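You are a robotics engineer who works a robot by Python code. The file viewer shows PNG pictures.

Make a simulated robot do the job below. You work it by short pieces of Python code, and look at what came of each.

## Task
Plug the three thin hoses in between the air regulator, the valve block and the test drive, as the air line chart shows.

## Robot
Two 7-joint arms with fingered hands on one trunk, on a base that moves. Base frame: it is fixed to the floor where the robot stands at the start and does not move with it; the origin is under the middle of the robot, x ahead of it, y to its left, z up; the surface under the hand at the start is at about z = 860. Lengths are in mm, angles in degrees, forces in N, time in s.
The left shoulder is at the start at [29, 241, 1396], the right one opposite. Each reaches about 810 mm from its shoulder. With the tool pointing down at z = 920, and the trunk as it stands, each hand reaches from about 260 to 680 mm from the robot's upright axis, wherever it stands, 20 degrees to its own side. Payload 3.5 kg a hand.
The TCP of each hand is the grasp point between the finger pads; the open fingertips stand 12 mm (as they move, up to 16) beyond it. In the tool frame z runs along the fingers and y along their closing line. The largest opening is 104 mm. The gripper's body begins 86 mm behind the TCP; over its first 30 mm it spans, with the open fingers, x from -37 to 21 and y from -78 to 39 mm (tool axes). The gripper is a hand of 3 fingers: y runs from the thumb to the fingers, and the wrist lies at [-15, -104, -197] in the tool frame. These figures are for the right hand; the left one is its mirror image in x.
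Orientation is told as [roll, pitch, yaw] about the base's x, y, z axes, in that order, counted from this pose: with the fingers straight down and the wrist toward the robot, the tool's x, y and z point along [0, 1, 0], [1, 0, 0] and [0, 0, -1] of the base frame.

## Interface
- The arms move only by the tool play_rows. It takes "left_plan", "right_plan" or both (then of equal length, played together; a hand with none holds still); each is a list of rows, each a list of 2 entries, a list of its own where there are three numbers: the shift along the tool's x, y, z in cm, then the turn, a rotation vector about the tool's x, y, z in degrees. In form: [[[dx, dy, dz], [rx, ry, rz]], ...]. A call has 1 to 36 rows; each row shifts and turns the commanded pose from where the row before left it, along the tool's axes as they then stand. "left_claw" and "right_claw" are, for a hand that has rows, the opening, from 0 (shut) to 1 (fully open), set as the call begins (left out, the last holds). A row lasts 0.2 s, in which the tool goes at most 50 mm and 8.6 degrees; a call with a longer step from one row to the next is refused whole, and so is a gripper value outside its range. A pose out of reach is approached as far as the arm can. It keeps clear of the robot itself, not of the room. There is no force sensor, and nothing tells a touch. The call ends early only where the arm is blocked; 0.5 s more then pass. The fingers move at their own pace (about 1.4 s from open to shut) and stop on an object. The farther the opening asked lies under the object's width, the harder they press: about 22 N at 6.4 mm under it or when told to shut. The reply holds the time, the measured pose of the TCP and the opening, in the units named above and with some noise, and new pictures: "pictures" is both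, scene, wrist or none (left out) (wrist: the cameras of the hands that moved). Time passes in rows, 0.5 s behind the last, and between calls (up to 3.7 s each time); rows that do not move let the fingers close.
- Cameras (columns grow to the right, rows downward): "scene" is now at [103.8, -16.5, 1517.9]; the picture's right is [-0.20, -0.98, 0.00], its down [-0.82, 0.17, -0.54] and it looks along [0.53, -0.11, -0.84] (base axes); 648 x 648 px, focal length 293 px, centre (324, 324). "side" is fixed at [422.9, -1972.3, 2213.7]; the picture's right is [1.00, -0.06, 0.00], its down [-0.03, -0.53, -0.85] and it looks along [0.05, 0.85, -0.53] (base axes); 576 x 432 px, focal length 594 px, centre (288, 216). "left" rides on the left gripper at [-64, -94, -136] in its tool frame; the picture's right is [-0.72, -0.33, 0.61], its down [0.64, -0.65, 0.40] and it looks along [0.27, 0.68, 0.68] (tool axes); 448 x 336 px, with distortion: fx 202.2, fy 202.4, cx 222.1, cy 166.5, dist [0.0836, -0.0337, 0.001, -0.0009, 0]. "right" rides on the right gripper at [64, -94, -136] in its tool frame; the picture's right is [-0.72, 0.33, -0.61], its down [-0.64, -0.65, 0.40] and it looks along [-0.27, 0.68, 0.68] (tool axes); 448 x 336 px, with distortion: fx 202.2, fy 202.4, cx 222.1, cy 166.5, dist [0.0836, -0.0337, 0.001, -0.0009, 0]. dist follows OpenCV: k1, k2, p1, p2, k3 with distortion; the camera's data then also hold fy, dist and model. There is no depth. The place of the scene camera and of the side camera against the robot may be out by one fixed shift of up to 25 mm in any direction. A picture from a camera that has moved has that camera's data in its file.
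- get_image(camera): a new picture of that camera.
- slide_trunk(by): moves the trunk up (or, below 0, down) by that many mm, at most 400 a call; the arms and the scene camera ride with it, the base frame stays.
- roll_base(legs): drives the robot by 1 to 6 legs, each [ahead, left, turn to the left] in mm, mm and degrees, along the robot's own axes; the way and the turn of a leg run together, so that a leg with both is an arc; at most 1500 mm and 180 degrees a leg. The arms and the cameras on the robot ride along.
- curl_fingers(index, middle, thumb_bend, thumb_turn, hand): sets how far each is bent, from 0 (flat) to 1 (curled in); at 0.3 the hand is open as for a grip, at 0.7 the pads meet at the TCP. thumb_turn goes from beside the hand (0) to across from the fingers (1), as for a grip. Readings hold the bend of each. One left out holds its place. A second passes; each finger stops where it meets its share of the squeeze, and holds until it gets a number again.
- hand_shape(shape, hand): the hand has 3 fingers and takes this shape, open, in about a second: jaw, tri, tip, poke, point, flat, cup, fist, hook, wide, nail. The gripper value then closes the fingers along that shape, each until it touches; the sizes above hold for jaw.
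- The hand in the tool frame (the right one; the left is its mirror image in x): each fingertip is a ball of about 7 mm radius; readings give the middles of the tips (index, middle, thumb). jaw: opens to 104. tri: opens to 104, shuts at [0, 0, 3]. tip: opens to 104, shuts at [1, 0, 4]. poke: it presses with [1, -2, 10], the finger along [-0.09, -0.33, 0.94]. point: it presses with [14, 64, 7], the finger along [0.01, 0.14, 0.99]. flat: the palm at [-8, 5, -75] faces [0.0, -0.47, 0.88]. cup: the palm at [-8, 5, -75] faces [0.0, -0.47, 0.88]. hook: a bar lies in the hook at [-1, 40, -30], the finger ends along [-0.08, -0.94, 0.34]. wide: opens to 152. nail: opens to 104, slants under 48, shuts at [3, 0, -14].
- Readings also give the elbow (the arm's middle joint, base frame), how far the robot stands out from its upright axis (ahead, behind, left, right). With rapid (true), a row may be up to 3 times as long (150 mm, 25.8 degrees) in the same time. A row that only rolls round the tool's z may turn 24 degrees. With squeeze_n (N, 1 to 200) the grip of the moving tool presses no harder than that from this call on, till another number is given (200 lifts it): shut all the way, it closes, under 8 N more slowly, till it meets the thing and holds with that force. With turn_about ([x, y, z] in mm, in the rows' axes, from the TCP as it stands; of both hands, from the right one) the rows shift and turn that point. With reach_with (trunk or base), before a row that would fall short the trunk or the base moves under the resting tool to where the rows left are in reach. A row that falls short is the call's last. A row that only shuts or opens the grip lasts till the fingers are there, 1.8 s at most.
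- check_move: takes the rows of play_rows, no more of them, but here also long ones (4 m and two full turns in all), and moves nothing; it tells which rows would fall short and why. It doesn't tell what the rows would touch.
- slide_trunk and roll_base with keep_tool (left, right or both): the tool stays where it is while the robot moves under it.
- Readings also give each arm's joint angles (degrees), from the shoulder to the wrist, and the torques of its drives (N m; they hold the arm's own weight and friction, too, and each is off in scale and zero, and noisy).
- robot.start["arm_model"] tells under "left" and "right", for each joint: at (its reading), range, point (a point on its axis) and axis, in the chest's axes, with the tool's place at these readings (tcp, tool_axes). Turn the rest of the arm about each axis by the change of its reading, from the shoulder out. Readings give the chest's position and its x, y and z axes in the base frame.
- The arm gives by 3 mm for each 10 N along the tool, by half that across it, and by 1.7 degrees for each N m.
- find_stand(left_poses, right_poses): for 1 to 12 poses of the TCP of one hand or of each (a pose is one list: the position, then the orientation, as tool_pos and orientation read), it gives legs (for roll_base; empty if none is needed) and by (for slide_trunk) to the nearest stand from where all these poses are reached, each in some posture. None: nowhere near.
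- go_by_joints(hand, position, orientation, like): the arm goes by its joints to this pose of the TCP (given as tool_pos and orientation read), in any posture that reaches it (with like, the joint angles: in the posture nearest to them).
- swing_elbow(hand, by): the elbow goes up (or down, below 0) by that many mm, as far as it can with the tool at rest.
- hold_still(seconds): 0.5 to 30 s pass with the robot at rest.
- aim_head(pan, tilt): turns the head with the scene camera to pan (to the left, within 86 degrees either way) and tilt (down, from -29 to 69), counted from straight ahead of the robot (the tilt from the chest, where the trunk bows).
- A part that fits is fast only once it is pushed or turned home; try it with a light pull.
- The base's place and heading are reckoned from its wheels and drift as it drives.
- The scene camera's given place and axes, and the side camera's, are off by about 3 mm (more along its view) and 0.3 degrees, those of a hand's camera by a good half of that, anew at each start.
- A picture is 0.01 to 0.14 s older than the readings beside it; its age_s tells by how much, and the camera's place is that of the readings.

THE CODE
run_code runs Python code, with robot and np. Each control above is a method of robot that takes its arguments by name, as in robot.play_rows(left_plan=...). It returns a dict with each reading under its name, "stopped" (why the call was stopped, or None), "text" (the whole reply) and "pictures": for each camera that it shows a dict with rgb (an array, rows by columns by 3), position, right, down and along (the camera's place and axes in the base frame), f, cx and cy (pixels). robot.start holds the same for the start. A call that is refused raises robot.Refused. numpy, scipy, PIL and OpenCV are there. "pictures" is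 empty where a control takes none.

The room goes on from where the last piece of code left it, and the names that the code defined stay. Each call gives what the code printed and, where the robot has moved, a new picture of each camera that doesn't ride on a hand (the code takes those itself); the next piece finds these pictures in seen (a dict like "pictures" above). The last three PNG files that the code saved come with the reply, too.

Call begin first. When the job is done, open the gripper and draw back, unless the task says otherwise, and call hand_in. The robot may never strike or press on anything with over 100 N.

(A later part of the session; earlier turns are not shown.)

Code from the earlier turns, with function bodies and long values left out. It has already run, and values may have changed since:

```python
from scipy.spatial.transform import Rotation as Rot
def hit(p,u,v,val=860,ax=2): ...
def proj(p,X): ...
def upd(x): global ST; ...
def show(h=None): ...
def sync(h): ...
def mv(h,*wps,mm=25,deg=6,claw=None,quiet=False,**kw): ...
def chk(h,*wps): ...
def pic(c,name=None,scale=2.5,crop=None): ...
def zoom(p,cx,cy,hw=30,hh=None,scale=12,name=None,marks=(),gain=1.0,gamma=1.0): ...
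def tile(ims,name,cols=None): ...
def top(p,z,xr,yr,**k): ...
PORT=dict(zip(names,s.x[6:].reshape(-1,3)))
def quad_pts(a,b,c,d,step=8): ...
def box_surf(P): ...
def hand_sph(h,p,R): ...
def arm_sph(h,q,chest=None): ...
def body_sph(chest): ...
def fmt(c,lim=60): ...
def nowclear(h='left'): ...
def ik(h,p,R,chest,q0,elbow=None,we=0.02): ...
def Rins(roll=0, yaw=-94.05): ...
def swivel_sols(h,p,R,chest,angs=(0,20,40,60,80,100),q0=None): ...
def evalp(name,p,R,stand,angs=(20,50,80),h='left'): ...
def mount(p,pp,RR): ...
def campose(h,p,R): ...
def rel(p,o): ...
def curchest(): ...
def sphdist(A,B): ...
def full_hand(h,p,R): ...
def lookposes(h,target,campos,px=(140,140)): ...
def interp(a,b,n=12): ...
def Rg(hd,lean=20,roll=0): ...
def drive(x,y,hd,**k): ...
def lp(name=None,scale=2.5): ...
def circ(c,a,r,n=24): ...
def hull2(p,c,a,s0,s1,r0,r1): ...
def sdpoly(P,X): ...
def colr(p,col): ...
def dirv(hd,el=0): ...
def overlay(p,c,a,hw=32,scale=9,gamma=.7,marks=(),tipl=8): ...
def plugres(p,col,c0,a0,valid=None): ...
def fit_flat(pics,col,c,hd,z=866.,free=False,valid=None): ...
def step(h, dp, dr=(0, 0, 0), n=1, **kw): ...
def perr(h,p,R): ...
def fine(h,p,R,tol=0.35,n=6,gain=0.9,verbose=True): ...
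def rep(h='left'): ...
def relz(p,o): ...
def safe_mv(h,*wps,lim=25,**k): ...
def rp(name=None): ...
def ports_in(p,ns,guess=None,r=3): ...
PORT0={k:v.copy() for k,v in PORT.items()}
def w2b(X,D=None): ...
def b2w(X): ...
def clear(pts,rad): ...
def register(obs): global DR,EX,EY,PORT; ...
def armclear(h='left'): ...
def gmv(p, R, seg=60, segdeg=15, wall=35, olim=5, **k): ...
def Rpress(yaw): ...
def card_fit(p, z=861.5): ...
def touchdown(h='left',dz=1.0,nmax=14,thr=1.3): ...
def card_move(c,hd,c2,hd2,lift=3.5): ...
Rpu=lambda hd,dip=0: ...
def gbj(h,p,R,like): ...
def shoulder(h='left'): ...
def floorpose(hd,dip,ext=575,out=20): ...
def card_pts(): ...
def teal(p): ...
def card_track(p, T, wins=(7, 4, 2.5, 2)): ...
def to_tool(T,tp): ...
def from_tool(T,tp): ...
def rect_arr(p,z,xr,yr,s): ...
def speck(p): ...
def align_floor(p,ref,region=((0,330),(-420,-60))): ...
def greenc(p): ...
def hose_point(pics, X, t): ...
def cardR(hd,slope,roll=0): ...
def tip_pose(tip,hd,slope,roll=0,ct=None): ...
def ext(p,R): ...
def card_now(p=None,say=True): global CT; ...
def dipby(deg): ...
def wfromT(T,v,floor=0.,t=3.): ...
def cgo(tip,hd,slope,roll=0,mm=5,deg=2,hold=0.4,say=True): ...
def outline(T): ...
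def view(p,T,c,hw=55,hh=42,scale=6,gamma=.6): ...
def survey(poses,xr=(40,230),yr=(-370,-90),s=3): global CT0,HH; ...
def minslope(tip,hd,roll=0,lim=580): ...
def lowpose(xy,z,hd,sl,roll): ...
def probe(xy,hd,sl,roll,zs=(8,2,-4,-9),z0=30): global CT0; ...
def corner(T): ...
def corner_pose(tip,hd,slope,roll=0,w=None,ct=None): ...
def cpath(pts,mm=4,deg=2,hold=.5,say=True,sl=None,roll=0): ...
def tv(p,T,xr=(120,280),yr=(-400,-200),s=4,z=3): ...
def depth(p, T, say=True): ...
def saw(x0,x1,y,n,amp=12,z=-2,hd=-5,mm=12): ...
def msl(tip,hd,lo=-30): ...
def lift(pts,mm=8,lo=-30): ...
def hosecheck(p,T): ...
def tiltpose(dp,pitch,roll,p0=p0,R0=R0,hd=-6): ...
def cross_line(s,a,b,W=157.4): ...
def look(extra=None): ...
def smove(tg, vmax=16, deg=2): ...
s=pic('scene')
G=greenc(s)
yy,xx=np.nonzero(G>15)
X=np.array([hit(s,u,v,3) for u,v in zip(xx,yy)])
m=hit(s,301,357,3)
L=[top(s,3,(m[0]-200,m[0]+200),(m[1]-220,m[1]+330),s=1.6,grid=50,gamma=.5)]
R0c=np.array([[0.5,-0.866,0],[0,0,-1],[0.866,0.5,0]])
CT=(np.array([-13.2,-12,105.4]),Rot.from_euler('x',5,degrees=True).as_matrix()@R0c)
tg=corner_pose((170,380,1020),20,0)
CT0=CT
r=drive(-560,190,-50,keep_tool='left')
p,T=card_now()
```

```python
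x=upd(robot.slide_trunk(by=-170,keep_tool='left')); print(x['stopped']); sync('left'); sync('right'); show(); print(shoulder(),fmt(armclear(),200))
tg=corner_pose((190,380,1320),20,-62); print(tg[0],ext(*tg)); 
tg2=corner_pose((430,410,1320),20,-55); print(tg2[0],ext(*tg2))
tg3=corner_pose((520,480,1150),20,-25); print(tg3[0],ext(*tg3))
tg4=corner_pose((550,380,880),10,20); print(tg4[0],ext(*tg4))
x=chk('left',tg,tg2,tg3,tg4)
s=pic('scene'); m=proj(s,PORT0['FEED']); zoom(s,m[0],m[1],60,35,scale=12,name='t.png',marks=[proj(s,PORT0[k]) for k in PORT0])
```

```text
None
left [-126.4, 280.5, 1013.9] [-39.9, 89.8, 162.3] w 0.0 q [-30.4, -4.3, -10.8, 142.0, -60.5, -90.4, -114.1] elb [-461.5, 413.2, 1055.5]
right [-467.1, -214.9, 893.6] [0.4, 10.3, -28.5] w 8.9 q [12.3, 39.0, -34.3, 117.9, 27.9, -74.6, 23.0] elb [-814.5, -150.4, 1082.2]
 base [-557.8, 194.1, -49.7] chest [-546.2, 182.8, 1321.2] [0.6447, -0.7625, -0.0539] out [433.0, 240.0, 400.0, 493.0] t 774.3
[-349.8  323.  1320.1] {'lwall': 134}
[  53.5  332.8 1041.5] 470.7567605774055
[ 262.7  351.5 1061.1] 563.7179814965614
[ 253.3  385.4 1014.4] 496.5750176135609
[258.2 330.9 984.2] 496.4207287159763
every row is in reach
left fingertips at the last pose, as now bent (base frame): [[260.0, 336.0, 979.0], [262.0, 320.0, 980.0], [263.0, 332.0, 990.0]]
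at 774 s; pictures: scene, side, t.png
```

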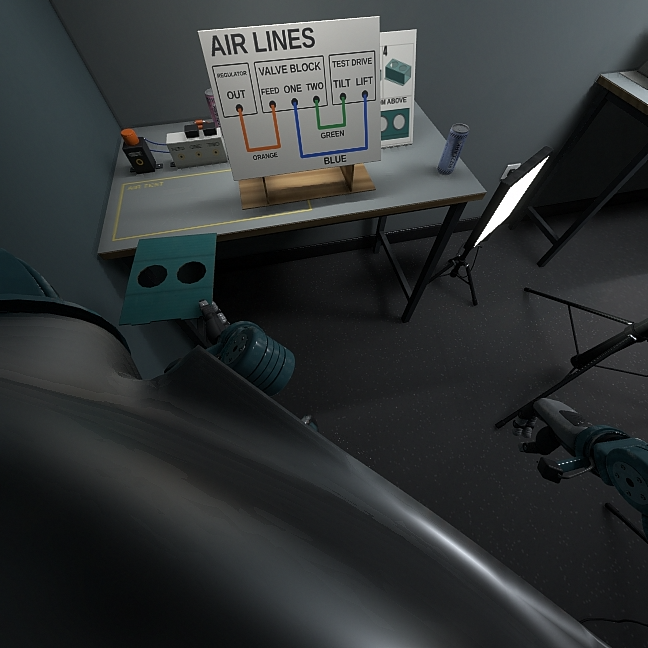

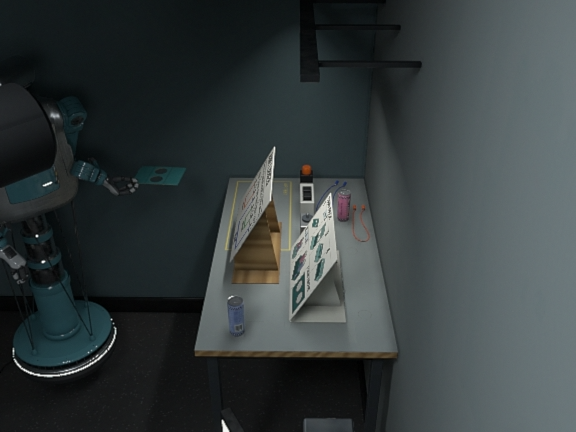

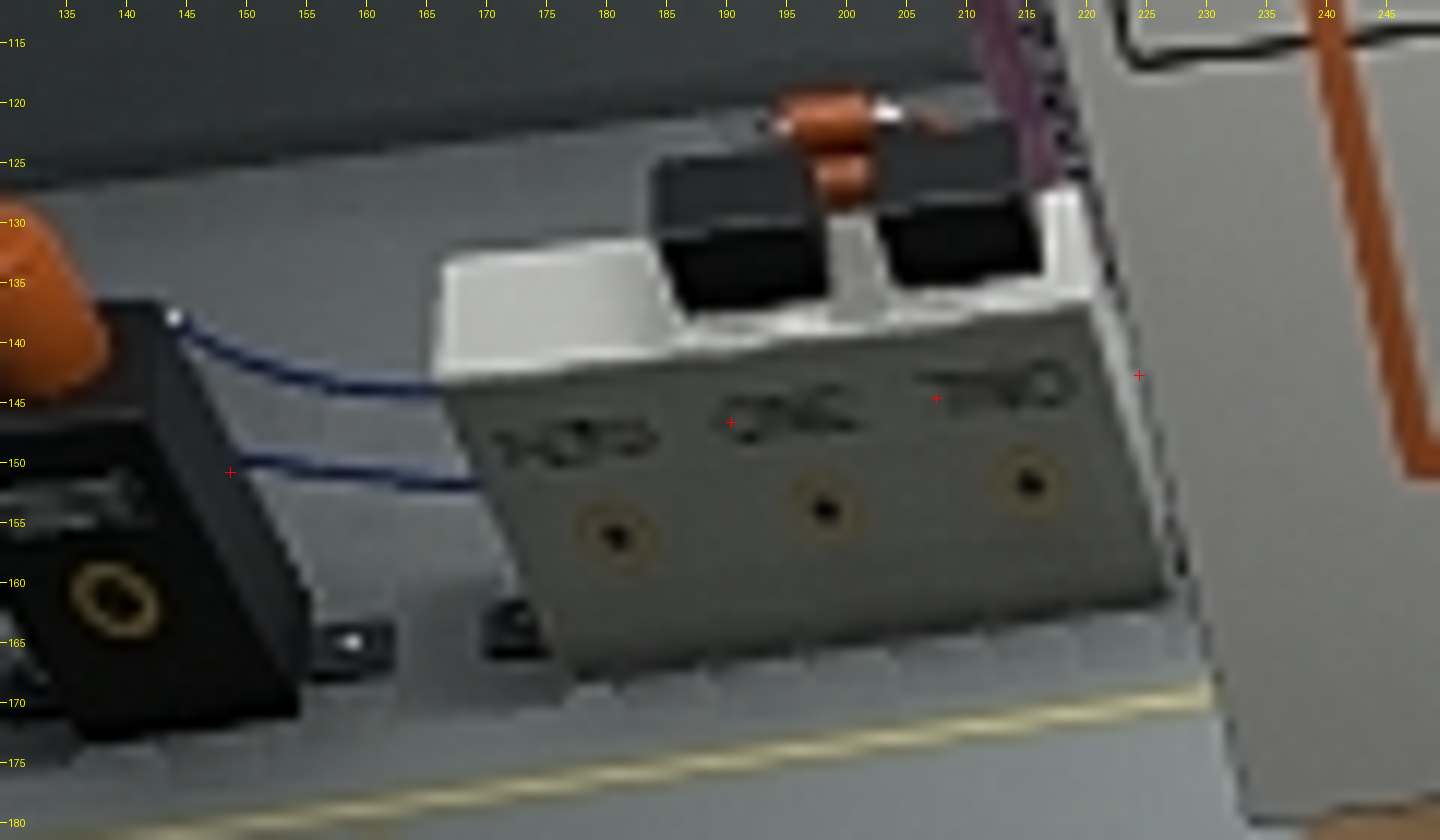

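```python
smove(tg,30,4); show('left'); print(fmt(armclear(),200)); p,T=card_now()
tgx=corner_pose((400,420,1100),20,0); smove(tgx,30,4); show('left'); print(fmt(armclear(),200)); p,T=card_now()
m=proj(p,PORT0['FEED']); print(m); zoom(p,m[0],m[1],70,60,scale=9,name='t.png',marks=[proj(p,PORT0[k]) for k in PORT0])
```

```text
left [54.1, 334.0, 1042.1] [178.5, 28.7, 18.9] w 0.0 q [-12.3, 27.3, -6.2, 84.9, -92.3, -85.3, -61.1] elb [-272.9, 445.9, 1051.3]
 base [-557.8, 194.1, -49.7] chest [-546.3, 182.6, 1319.9] [0.6447, -0.7625, -0.0548] out [433.0, 240.0, 581.0, 493.0] t 779.5
{'lwall': 96}
t 779.5 near [  3.3  -5.  -23.1] far [-32.7  -9.6 232.5] TIP [ 138.8  404.  1249.8] slope 62.3 ny -0.29 107 0.26 ext 468
left [105.5, 314.5, 1097.0] [77.7, 89.2, -81.5] w 0.0 q [-1.7, 30.2, 17.9, 126.8, -14.1, -101.0, -125.0] elb [-224.1, 422.5, 1061.3]
 base [-557.8, 194.1, -49.7] chest [-546.3, 182.6, 1319.9] [0.6447, -0.7625, -0.0548] out [433.0, 240.0, 598.0, 493.0] t 784.8
{'lwall': 116}
t 784.8 near [  1.6  -5.3 -23.3] far [-39.2  -8.8 231.6] TIP [ 308.1  433.5 1104.5] slope 1.3 ny -0.02 107 0.25 ext 314
[255.9 227.3]
at 785 s; pictures: scene, side, t.png
```

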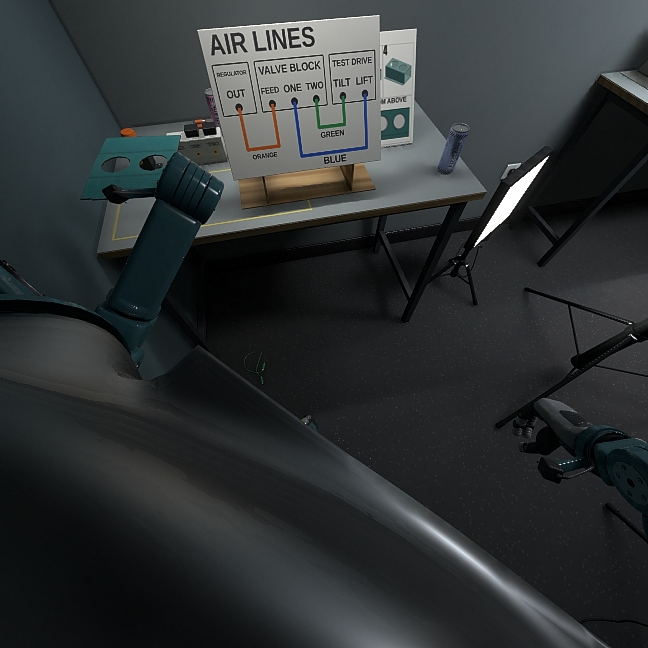

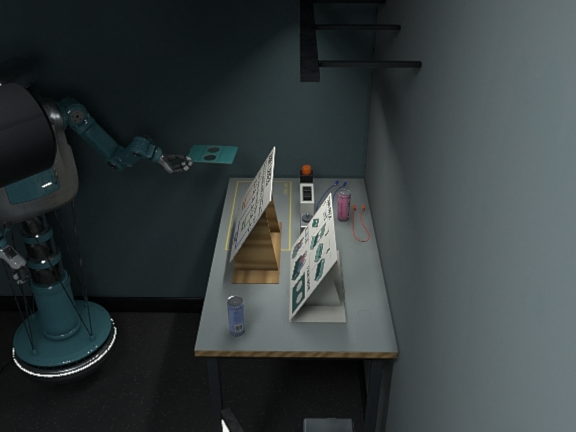

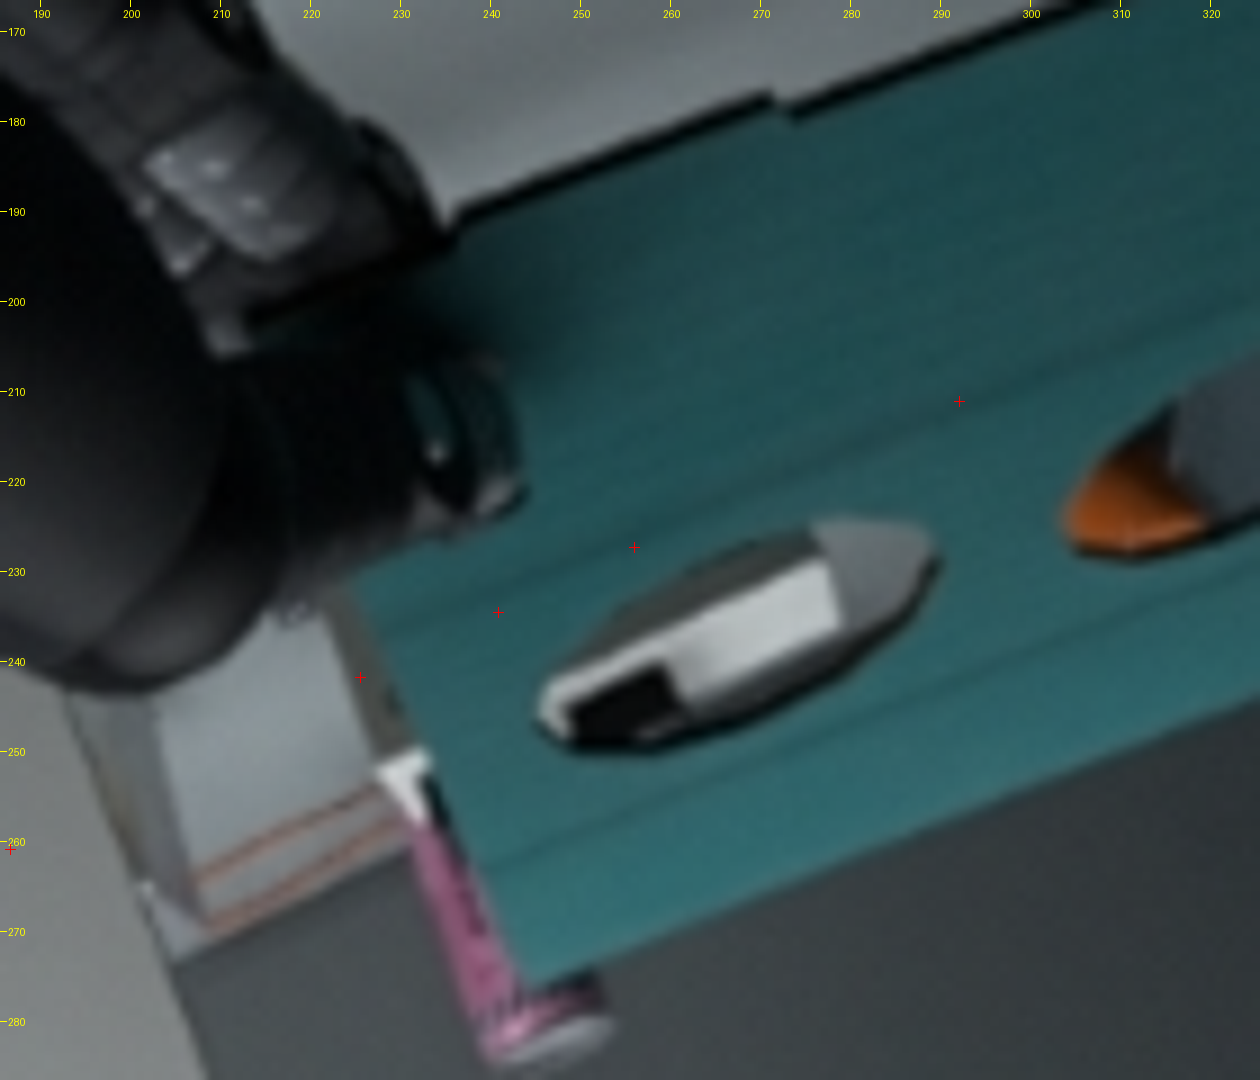

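```python
tgx=corner_pose((440,420,1170),20,-25); smove(tgx,30,4); show('left'); print(fmt(armclear(),200)); p=lp()
m=proj(p,PORT0['FEED']); print(m); zoom(p,m[0]+5,m[1],60,45,scale=11,name='t.png',marks=[proj(p,PORT0[k]) for k in PORT0],gamma=.7)
```

```text
left [173.3, 325.9, 1034.1] [177.0, 65.6, 17.9] w 0.0 q [-4.0, 30.0, 8.4, 97.2, -44.2, -67.8, -97.8] elb [-230.7, 426.9, 1058.6]
 base [-557.8, 194.1, -49.7] chest [-546.3, 182.7, 1319.9] [0.6447, -0.7625, -0.0547] out [433.0, 240.0, 660.0, 493.0] t 787.5
{'lwall': 112}
[220.7 187.3]
at 788 s; pictures: scene, side, t.png
```

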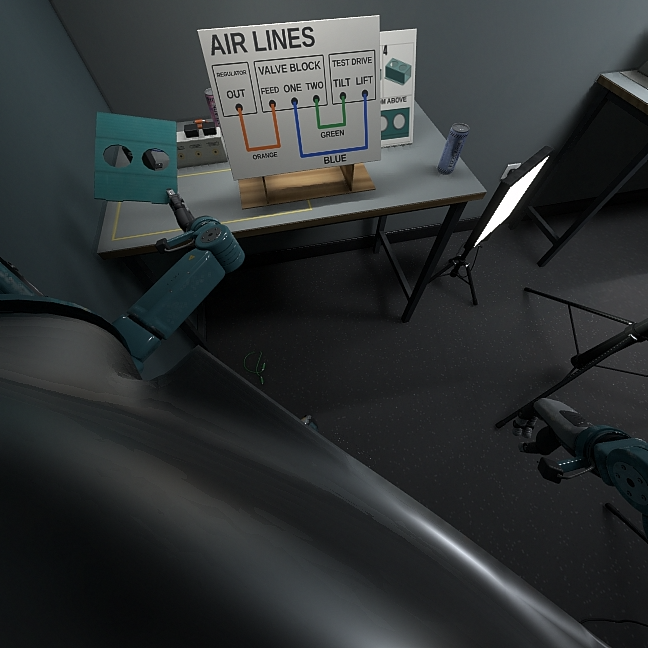

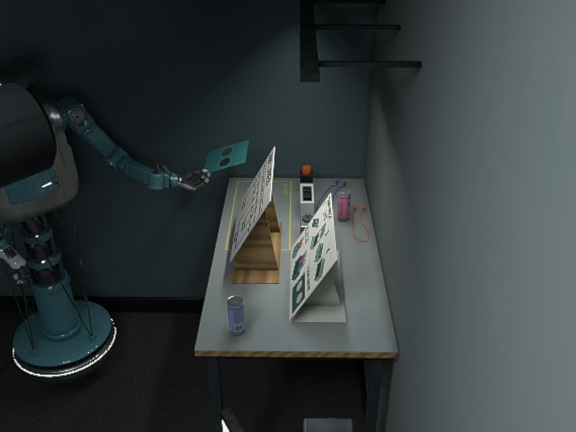

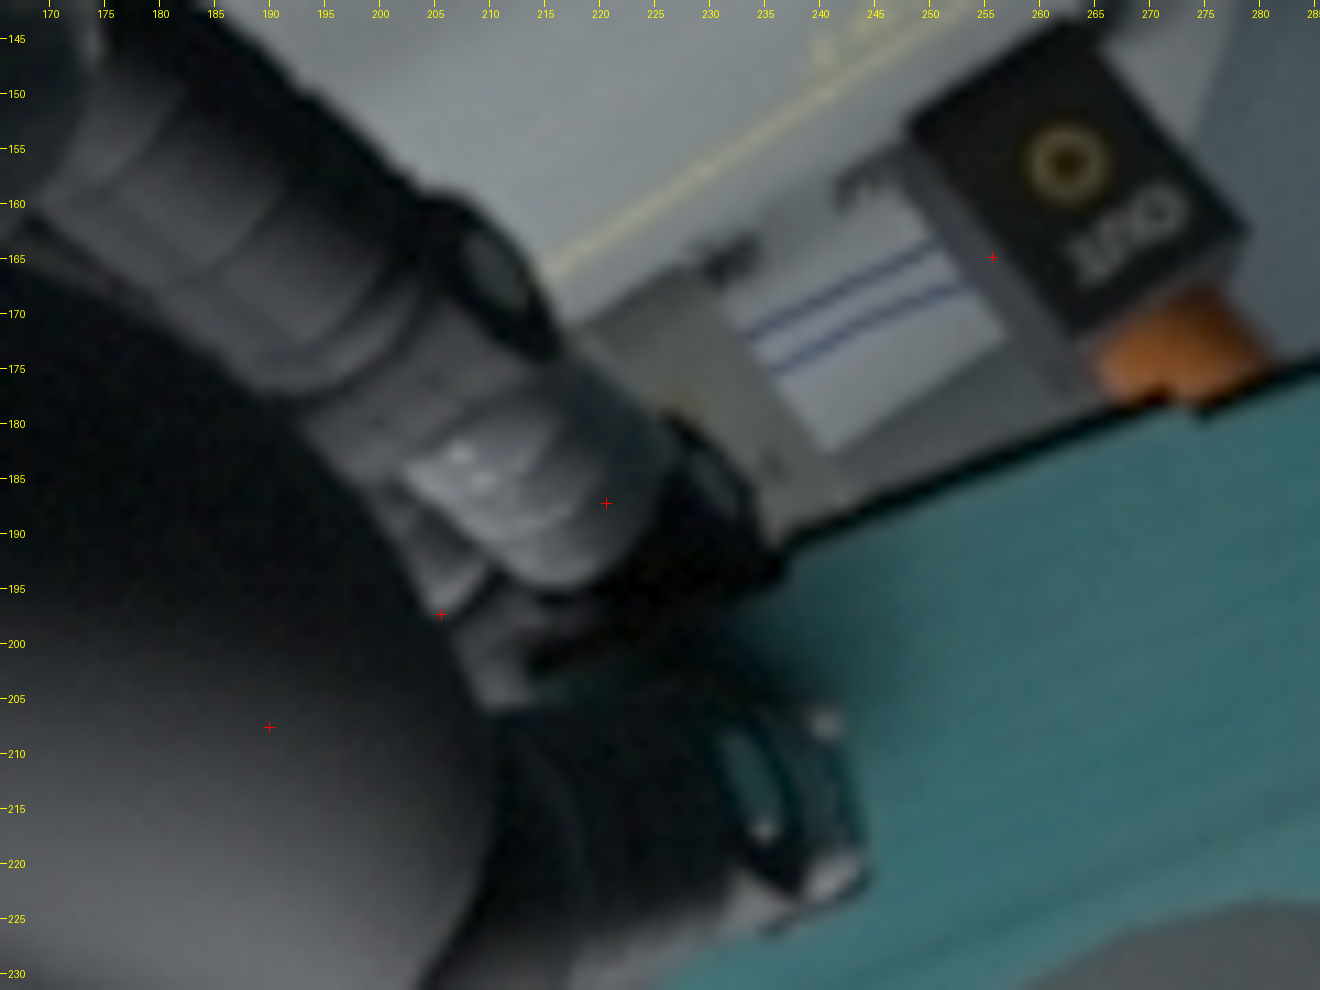

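```python
print(hit(p,262.4,156.4,898.5),[hit(s,*uv,899) for uv in [(139.2,161.5),(180.9,156.3),(198.3,153.9),(215.4,151.8)]])
register([(p,PORT0['OUT'],np.array([262.4,156.4])),(p,PORT0['FEED'],np.array([225.9,179.6]))]); print(PORT)
print(w2b([268,400,860]),w2b([318,529,0]))
tg=corner_pose((150,380,1320),20,-62); smove(tg,30,4); show('left'); print(fmt(armclear(),200))
```

```text
[575.1 479.  898.5] [array([558.9, 481.8, 899. ]), array([554.6, 354.9, 899. ]), array([554.1, 300.8, 899. ]), array([552.1, 246.9, 899. ])]
drift [-40.5   25.06  -1.23] res [ 0.24  0.07 -0.17  0.03]
{'LIFT': array([537.4,  49.5, 902.7]), 'TILT': array([542.4, 101.1, 901.6]), 'TWO': array([555.5, 238.9, 899.3]), 'ONE': array([560.6, 294. , 898.8]), 'FEED': array([565.7, 349. , 897.9]), 'OUT': array([577.2, 480. , 898.5])}
[230.8 432.1 860. ] [283.5 560.    0. ]
left [12.4, 332.7, 1041.7] [178.6, 28.5, 18.8] w 0.0 q [-17.5, 22.6, -4.7, 90.7, -97.5, -86.1, -62.7] elb [-306.3, 452.9, 1047.7]
 base [-557.8, 194.1, -49.7] chest [-546.4, 182.6, 1319.9] [0.6447, -0.7625, -0.0547] out [433.0, 240.0, 549.0, 493.0] t 790.9
{'lwall': 173}
at 791 s; pictures: scene, side
```

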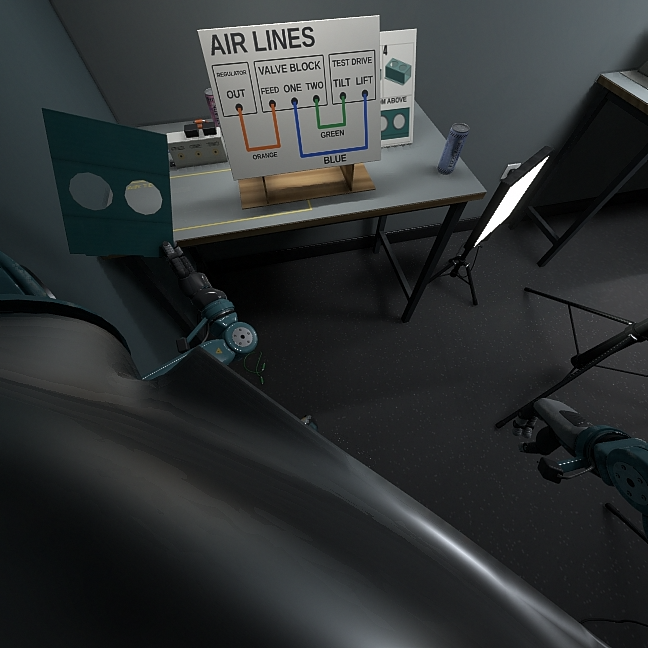

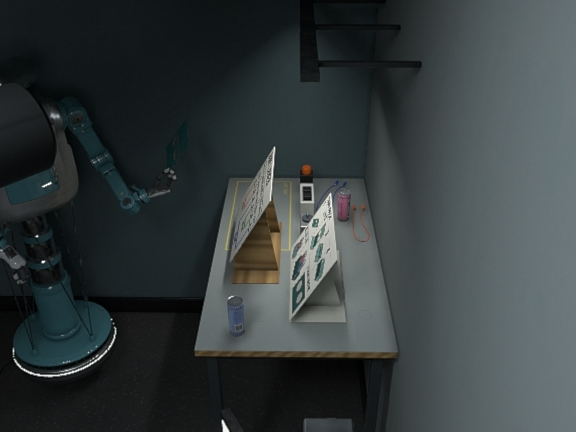

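```python
for by in (-200,-214):
    x=upd(robot.slide_trunk(by=by)); print(x['stopped']); sync('left'); sync('right'); show('left'); print(shoulder(),fmt(armclear(),200))
W=[corner_pose((170,380,760),20,-55),corner_pose((200,380,560),20,-30),corner_pose((230,380,300),20,0),corner_pose((230,380,150),20,14)]
print([round(ext(*w)) for w in W]); x=chk('left',*W)
```

```text
None
left [14.2, 332.8, 841.6] [179.0, 28.4, 19.1] w 0.0 q [-18.2, 15.7, 4.2, 95.6, -104.9, -80.8, -57.9] elb [-328.3, 426.9, 853.0]
 base [-557.8, 194.1, -49.7] chest [-511.5, 141.7, 1123.5] [0.632, -0.7475, -0.2042] out [434.0, 240.0, 550.0, 497.0] t 793.9
[-315.3  282.2 1119.5] {'lwall': 198}
None
left [13.7, 332.4, 627.9] [178.6, 28.5, 19.0] w 0.0 q [-17.2, 8.6, 12.1, 103.2, -110.5, -78.3, -47.9] elb [-340.8, 387.1, 668.0]
 base [-557.8, 194.1, -49.7] chest [-449.6, 66.9, 905.8] [0.5685, -0.6724, -0.474] out [434.0, 240.0, 550.0, 499.0] t 797.1
[-254.7  208.9  896.4] {}
[502, 503, 494, 526]
every row is in reach
left fingertips at the last pose, as now bent (base frame): [[-57.0, 286.0, 218.0], [-52.0, 271.0, 218.0], [-54.0, 282.0, 229.0]]
at 797 s; pictures: scene, side
```

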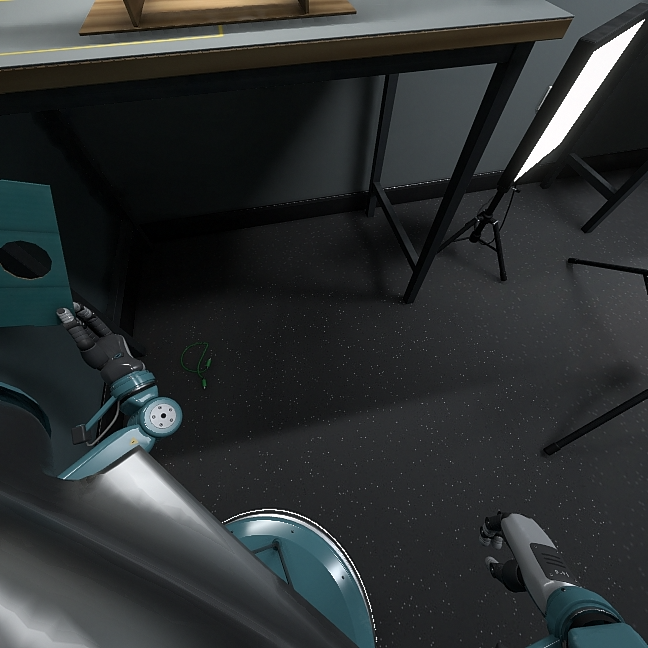

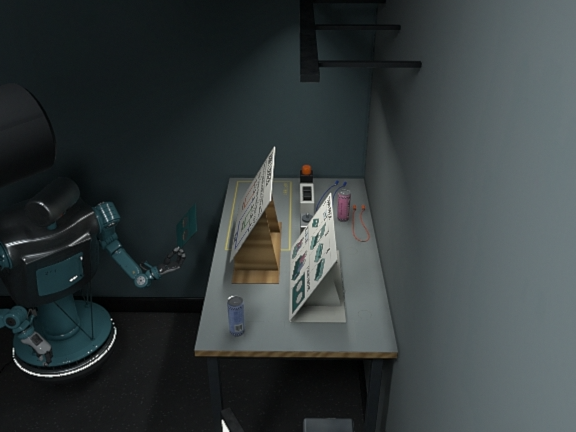

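```python
upd(robot.aim_head(pan=55,tilt=55))
mv('left',*W[:3],mm=25,deg=4,quiet=True); show('left')
HH=[]
p,T=cpath([(380,340,215,15,12)],mm=15); HH.append(p); CT0=CT
p,T=cpath([(370,230,215,0,12)],mm=15); HH.append(p)
p,T=cpath([(190,230,60,0,26)],mm=15); HH.append(p)
p,T=cpath([(160,330,50,20,27)],mm=15); HH.append(p)
HH=[align_floor(q,HH[0],((30,380),(150,520))) for q in HH]
tile([top(q,3,(50,300),(240,460),s=3,grid=20,gamma=.5) for q in HH],'t.png',2)
```

```text
left [-65.6, 274.3, 295.7] [70.0, 89.0, -89.3] w 0.0 q [-2.9, 13.6, -20.5, 75.0, -60.3, -65.1, -45.4] elb [-289.6, 348.3, 628.6]
 base [-557.8, 194.1, -49.7] chest [-449.6, 67.1, 906.1] [0.5686, -0.6726, -0.4736] out [433.0, 240.0, 443.0, 500.0] t 803.0
t 806.1 corner [378.7 345.5 212.5] sl 12 edges u 0.19 v 0.11 near [  2.4  -5.6 -21.3] tip [  4.2  -6.5 313.6]
t 808.6 corner [368.5 229.7 214.6] sl 12 edges u 0.18 v 0.10 near [  2.1  -5.4 -21.8] tip [  3.6  -6.2 313.1]
t 811.9 corner [189.7 232.1  61.1] sl 26 edges u 0.38 v 0.21 near [  1.3  -5.4 -21.8] tip [  3.7  -7.9 313. ]
t 815.0 corner [159.3 332.2  50.7] sl 27 edges u 0.40 v 0.21 near [  1.7  -5.4 -22.9] tip [  3.3  -6.8 311.9]
align 112 [-0. -0.  0. -0.  0.  0.]
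align 65 [ 1.12 -0.16  1.48  0.07 -0.09 -0.09]
align 35 [-0.27  0.25  0.47 -0.04 -0.19  0.03]
align 44 [-0.84 -0.11  1.18 -0.    0.01  0.08]
at 815 s; pictures: scene, side, t.png
```

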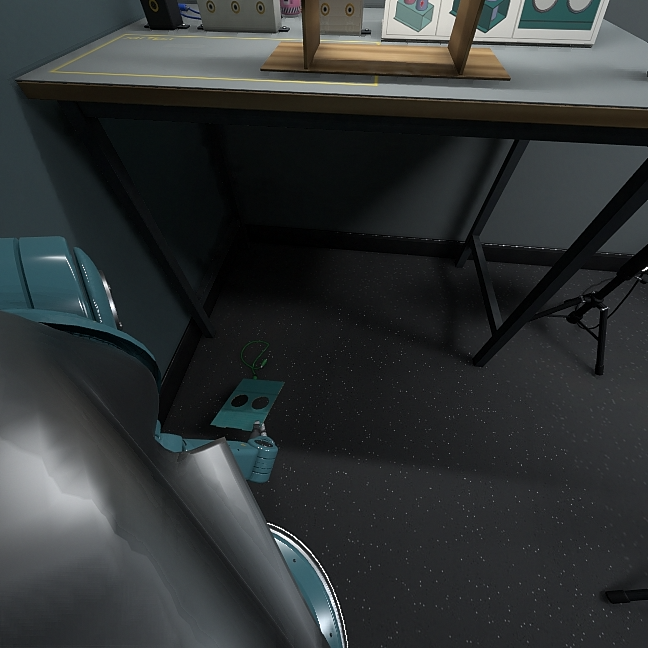

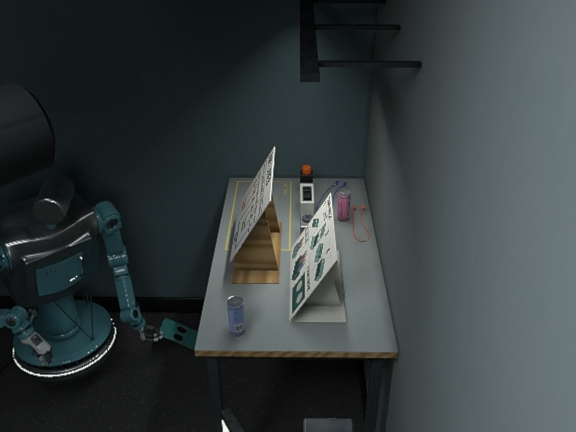

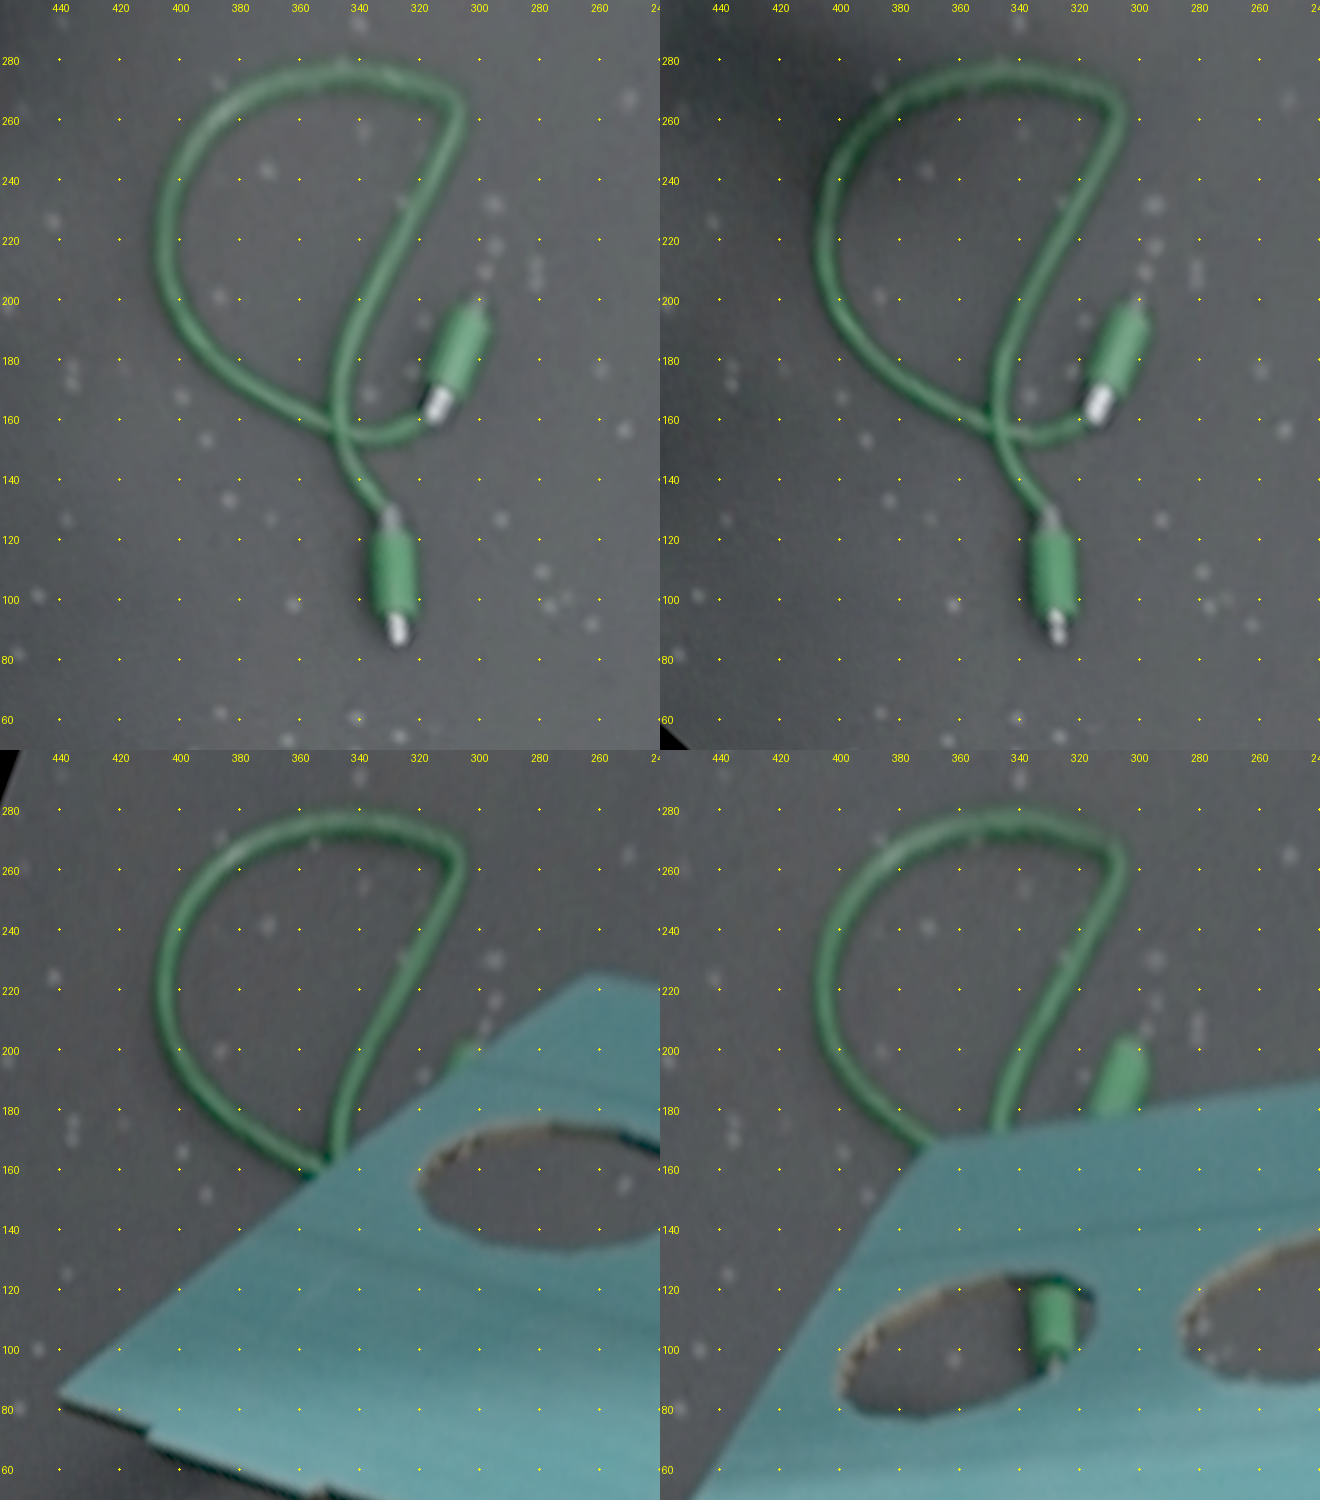

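```python
pts=[(135,335),(148,343),(165,347),(185,343),(205,335),(225,325),(245,314),(258,308),(266,308),(271,318),(275,332),(276,346),(274,361),(270,374),(263,386),(252,395),(238,402),(220,405),(202,402),(186,392),(172,378),(162,360),(155,338),(157,324)]
for i,q in enumerate(pts):
    t=np.r_[np.subtract(pts[min(i+1,len(pts)-1)],pts[max(i-1,0)]),0]
    X,n,r=hose_point(HH,(*q,3),t); print(X,n,r)
for tip in [(255,345,-3),(255,380,-3),(290,360,-3),(240,310,-3),(270,305,-3)]:
    print(tip,[(hd,minslope(tip,hd,-6)) for hd in (-10,0,10,20,30,40)])
```

```text
[134.4 335.9   5.8] 2 [-0.  0.]
[148. 343.   3.] 0 []
[165.  347.1   3. ] 2 [ 0. -0.]
[184.9 342.5   6.2] 4 [ 0.  0. -0.  0.]
[204.5 333.9   5.1] 4 [ 0. -0. -0.  0.]
[224.8 324.5   2.4] 4 [-0.  -0.   0.1 -0.1]
[245.1 314.3   1.9] 4 [-0.  0. -0.  0.]
[258.2 308.6   2. ] 4 [-0.  0. -0.  0.]
[264.4 310.    3.6] 4 [-0.1  0.1  0.1 -0.1]
[270.2 318.3   3.7] 4 [ 0. -0.  0. -0.]
[272.7 332.4   4.9] 4 [-0.1  0.1  0.  -0. ]
[274.4 345.9   3.9] 4 [ 0. -0.  0. -0.]
[273.8 361.    3. ] 4 [-0.1  0.1  0.  -0. ]
[269.7 373.8   2.7] 4 [ 0.   0.  -0.1  0.1]
[262.7 385.8   2.2] 4 [-0.  -0.   0.1 -0.1]
[252.2 395.3   2.3] 4 [-0.1  0.1 -0.  -0. ]
[238. 402.   3.] 4 [-0.   0.  -0.1  0. ]
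[220.  404.2   5.7] 4 [-0.1  0.   0.  -0. ]
[201.9 402.2   4.2] 4 [ 0.  -0.  -0.   0.1]
[185.  393.2   7.1] 4 [ 0. -0.  0. -0.]
[171.3 378.5   6.8] 4 [ 0.  0. -0.  0.]
[163.5 359.4   0.2] 2 [-0.  0.]
[155. 338.   3.] 0 []
[156.8 324.    4.4] 2 [ 0. -0.]
(255, 345, -3) [(-10, 35.5), (0, 31.25), (10, 29.5), (20, 29.5), (30, 31.75), (40, 36.25)]
(255, 380, -3) [(-10, 38.75), (0, 33.25), (10, 30.25), (20, 29.75), (30, 31.25), (40, 35.25)]
(290, 360, -3) [(-10, None), (0, 34.0), (10, 31.5), (20, 31.5), (30, 34.25), (40, None)]
(240, 310, -3) [(-10, 32.5), (0, 29.5), (10, 28.5), (20, 29.25), (30, 31.75), (40, 36.5)]
(270, 305, -3) [(-10, 33.75), (0, 30.5), (10, 29.5), (20, 30.5), (30, 34.0), (40, None)]
at 815 s; pictures: none, as the robot has not moved
```

```python
L=[]; kw=dict(xr=(220,330),yr=(240,440))
p,T=cpath([(258,335,40,2)],mm=10,roll=-1); CT0=CT
p,T=cpath([(260,335,12,2)],mm=6,roll=-1)
p,T=cpath([(260,335,-4,2)],mm=4,roll=-1); L.append(tv(p,T,**kw))
p,T=cpath([(274,335,-4,2)],mm=3,roll=-1,hold=0); L.append(tv(p,T,**kw)); depth(p,T)
p,T=cpath([(288,335,-4,2)],mm=3,roll=-1,hold=0); L.append(tv(p,T,**kw)); depth(p,T)
p,T=cpath([(293,335,12,2)],mm=3,roll=-1,hold=0); L.append(tv(p,T,**kw)); depth(p,T)
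tile(L,'t.png',2)
```

```text
t 818.5 corner [257.2 336.7  41. ] sl 28.5 edges u 0.41 v 0.24 near [  1.6  -5.8 -21.6] tip [  4.8  -5.3 313.2]
t 820.5 corner [259.6 337.   12.3] sl 28.5 edges u 0.42 v 0.23 near [  1.3  -5.9 -21.5] tip [  4.5  -6.  313.4]
t 821.8 corner [265.8 337.4   5.1] sl 30.75 edges u 0.42 v 0.24 near [  1.8  -5.1 -20.3] tip [  4.5 -15.9 314.4]
t 823.5 corner [280.4 340.3   4.5] sl 31.25 edges u 0.43 v 0.24 near [ -0.2  -4.9 -21. ] tip [  2.3 -15.2 313.7]
   hose rel corner: dx -12.9 dz 11.5
t 825.2 corner [295.1 345.8   4.7] sl 32.0 edges u 0.46 v 0.20 near [  0.3  -5.3 -20.7] tip [ -4.6 -15.9 314. ]
   hose rel corner: dx -17.9 dz 15.2
t 826.2 corner [293.5 340.3  11.9] sl 29.25 edges u 0.44 v 0.21 near [  1.8  -6.1 -21.6] tip [  4.1  -3.5 313.2]
   hose rel corner: dx -15.7 dz 12.1
at 826 s; pictures: scene, side, t.png
```

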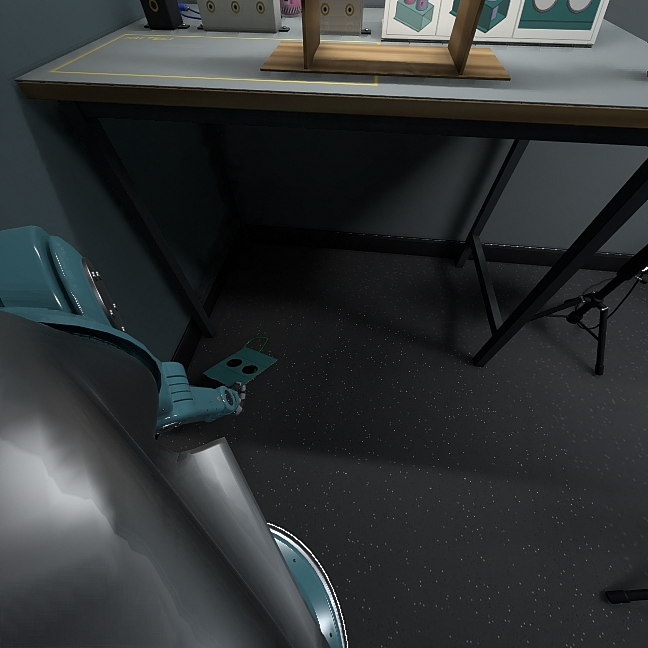

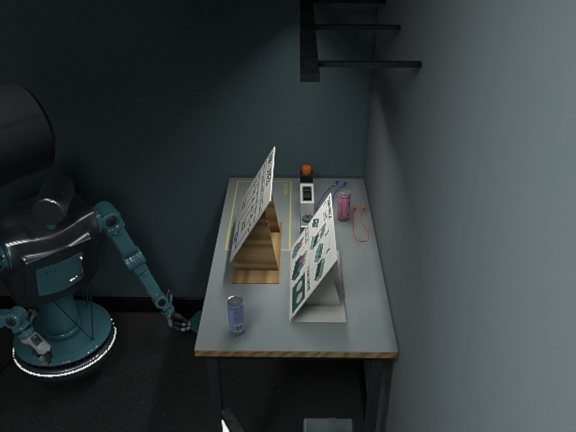

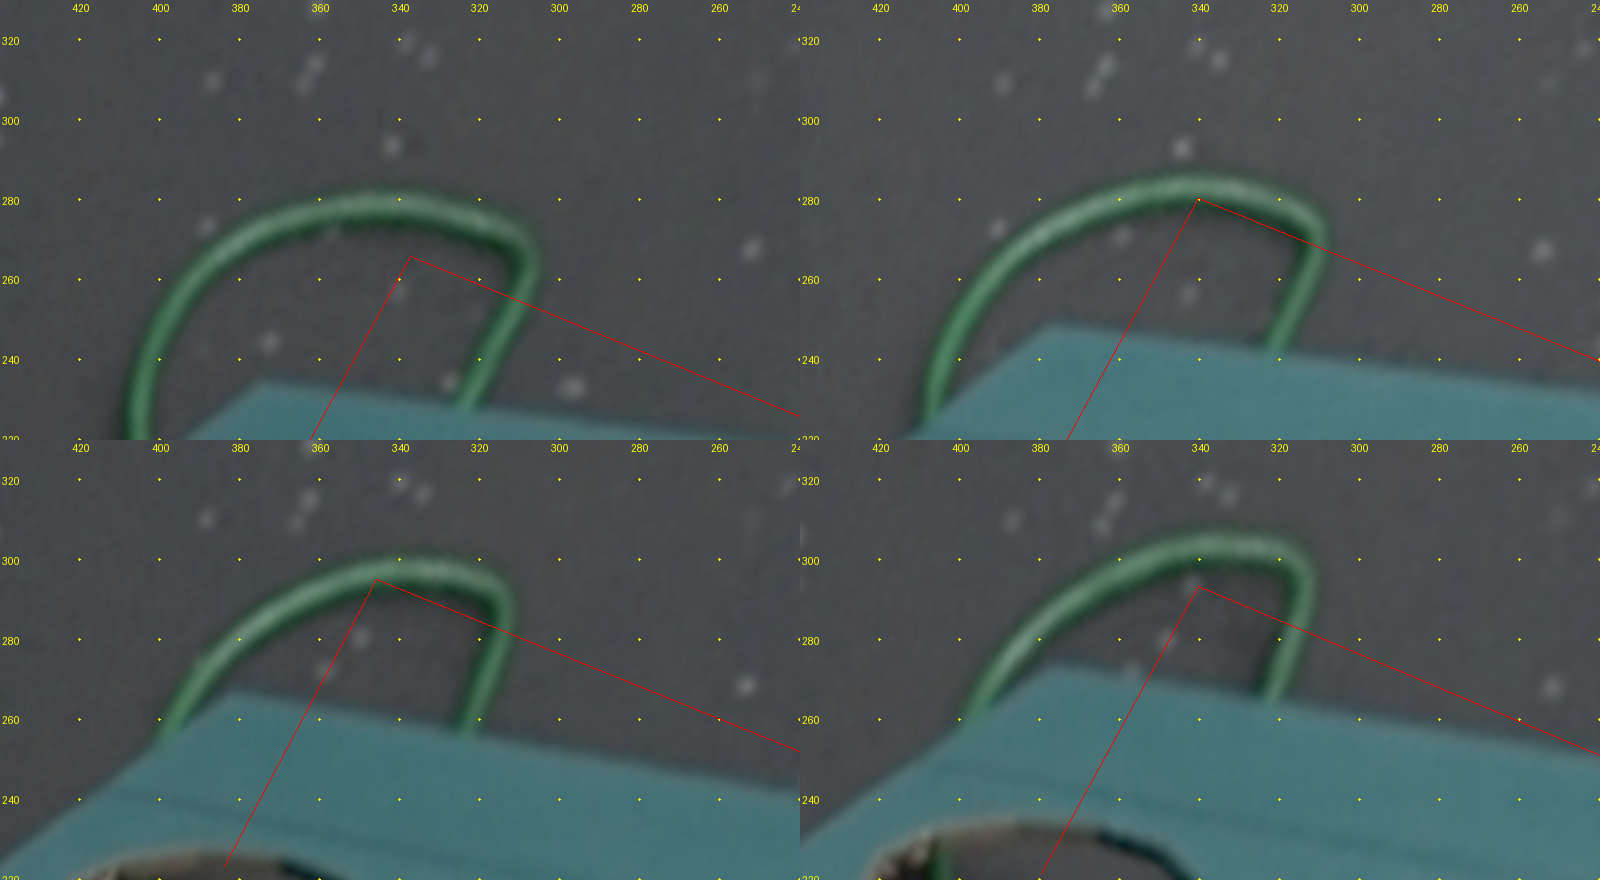

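```python
kw=dict(xr=(260,370),yr=(250,450)); L=[]
def saw(x0,x1,y,n,amp=12,z=-2,hd=8,mm=12,roll=-3):
    xs=np.linspace(x0,x1,n+1)
    return cpath([(x0,y,z,hd)]+[(xs[i+1],y+amp*(-1)**i,z,hd) for i in range(n-1)]+[(x1,y,z,hd)],mm=mm,roll=roll,hold=0)
p,T=saw(298,312,343,5); depth(p,T); L.append(tv(p,T,**kw))
p,T=saw(312,324,347,5,hd=10); depth(p,T); L.append(tv(p,T,**kw))
s=pic('scene'); m=proj(s,(260,340,0)); L.append(zoom(s,m[0],m[1],50,32,scale=8,gamma=.5))
L.append(view(p,T,corner(T),hw=80,hh=52,scale=5))
tile(L,'t.png',2)
```

```text
t 830.1 corner [317.2 349.1   5.4] sl 32.75 edges u 0.46 v 0.23 near [  3.4  -4.8 -21.6] tip [  0.6 -13.2 313.1]
   hose rel corner: dx -20.9 dz 17.8
t 833.5 corner [327.6 353.4   5.3] sl 34.0 edges u 0.48 v 0.25 near [  1.7  -5.9 -22.3] tip [  0.3 -12.2 312.4]
   hose rel corner: dx -23.7 dz 20.9
at 834 s; pictures: scene, side, t.png
```

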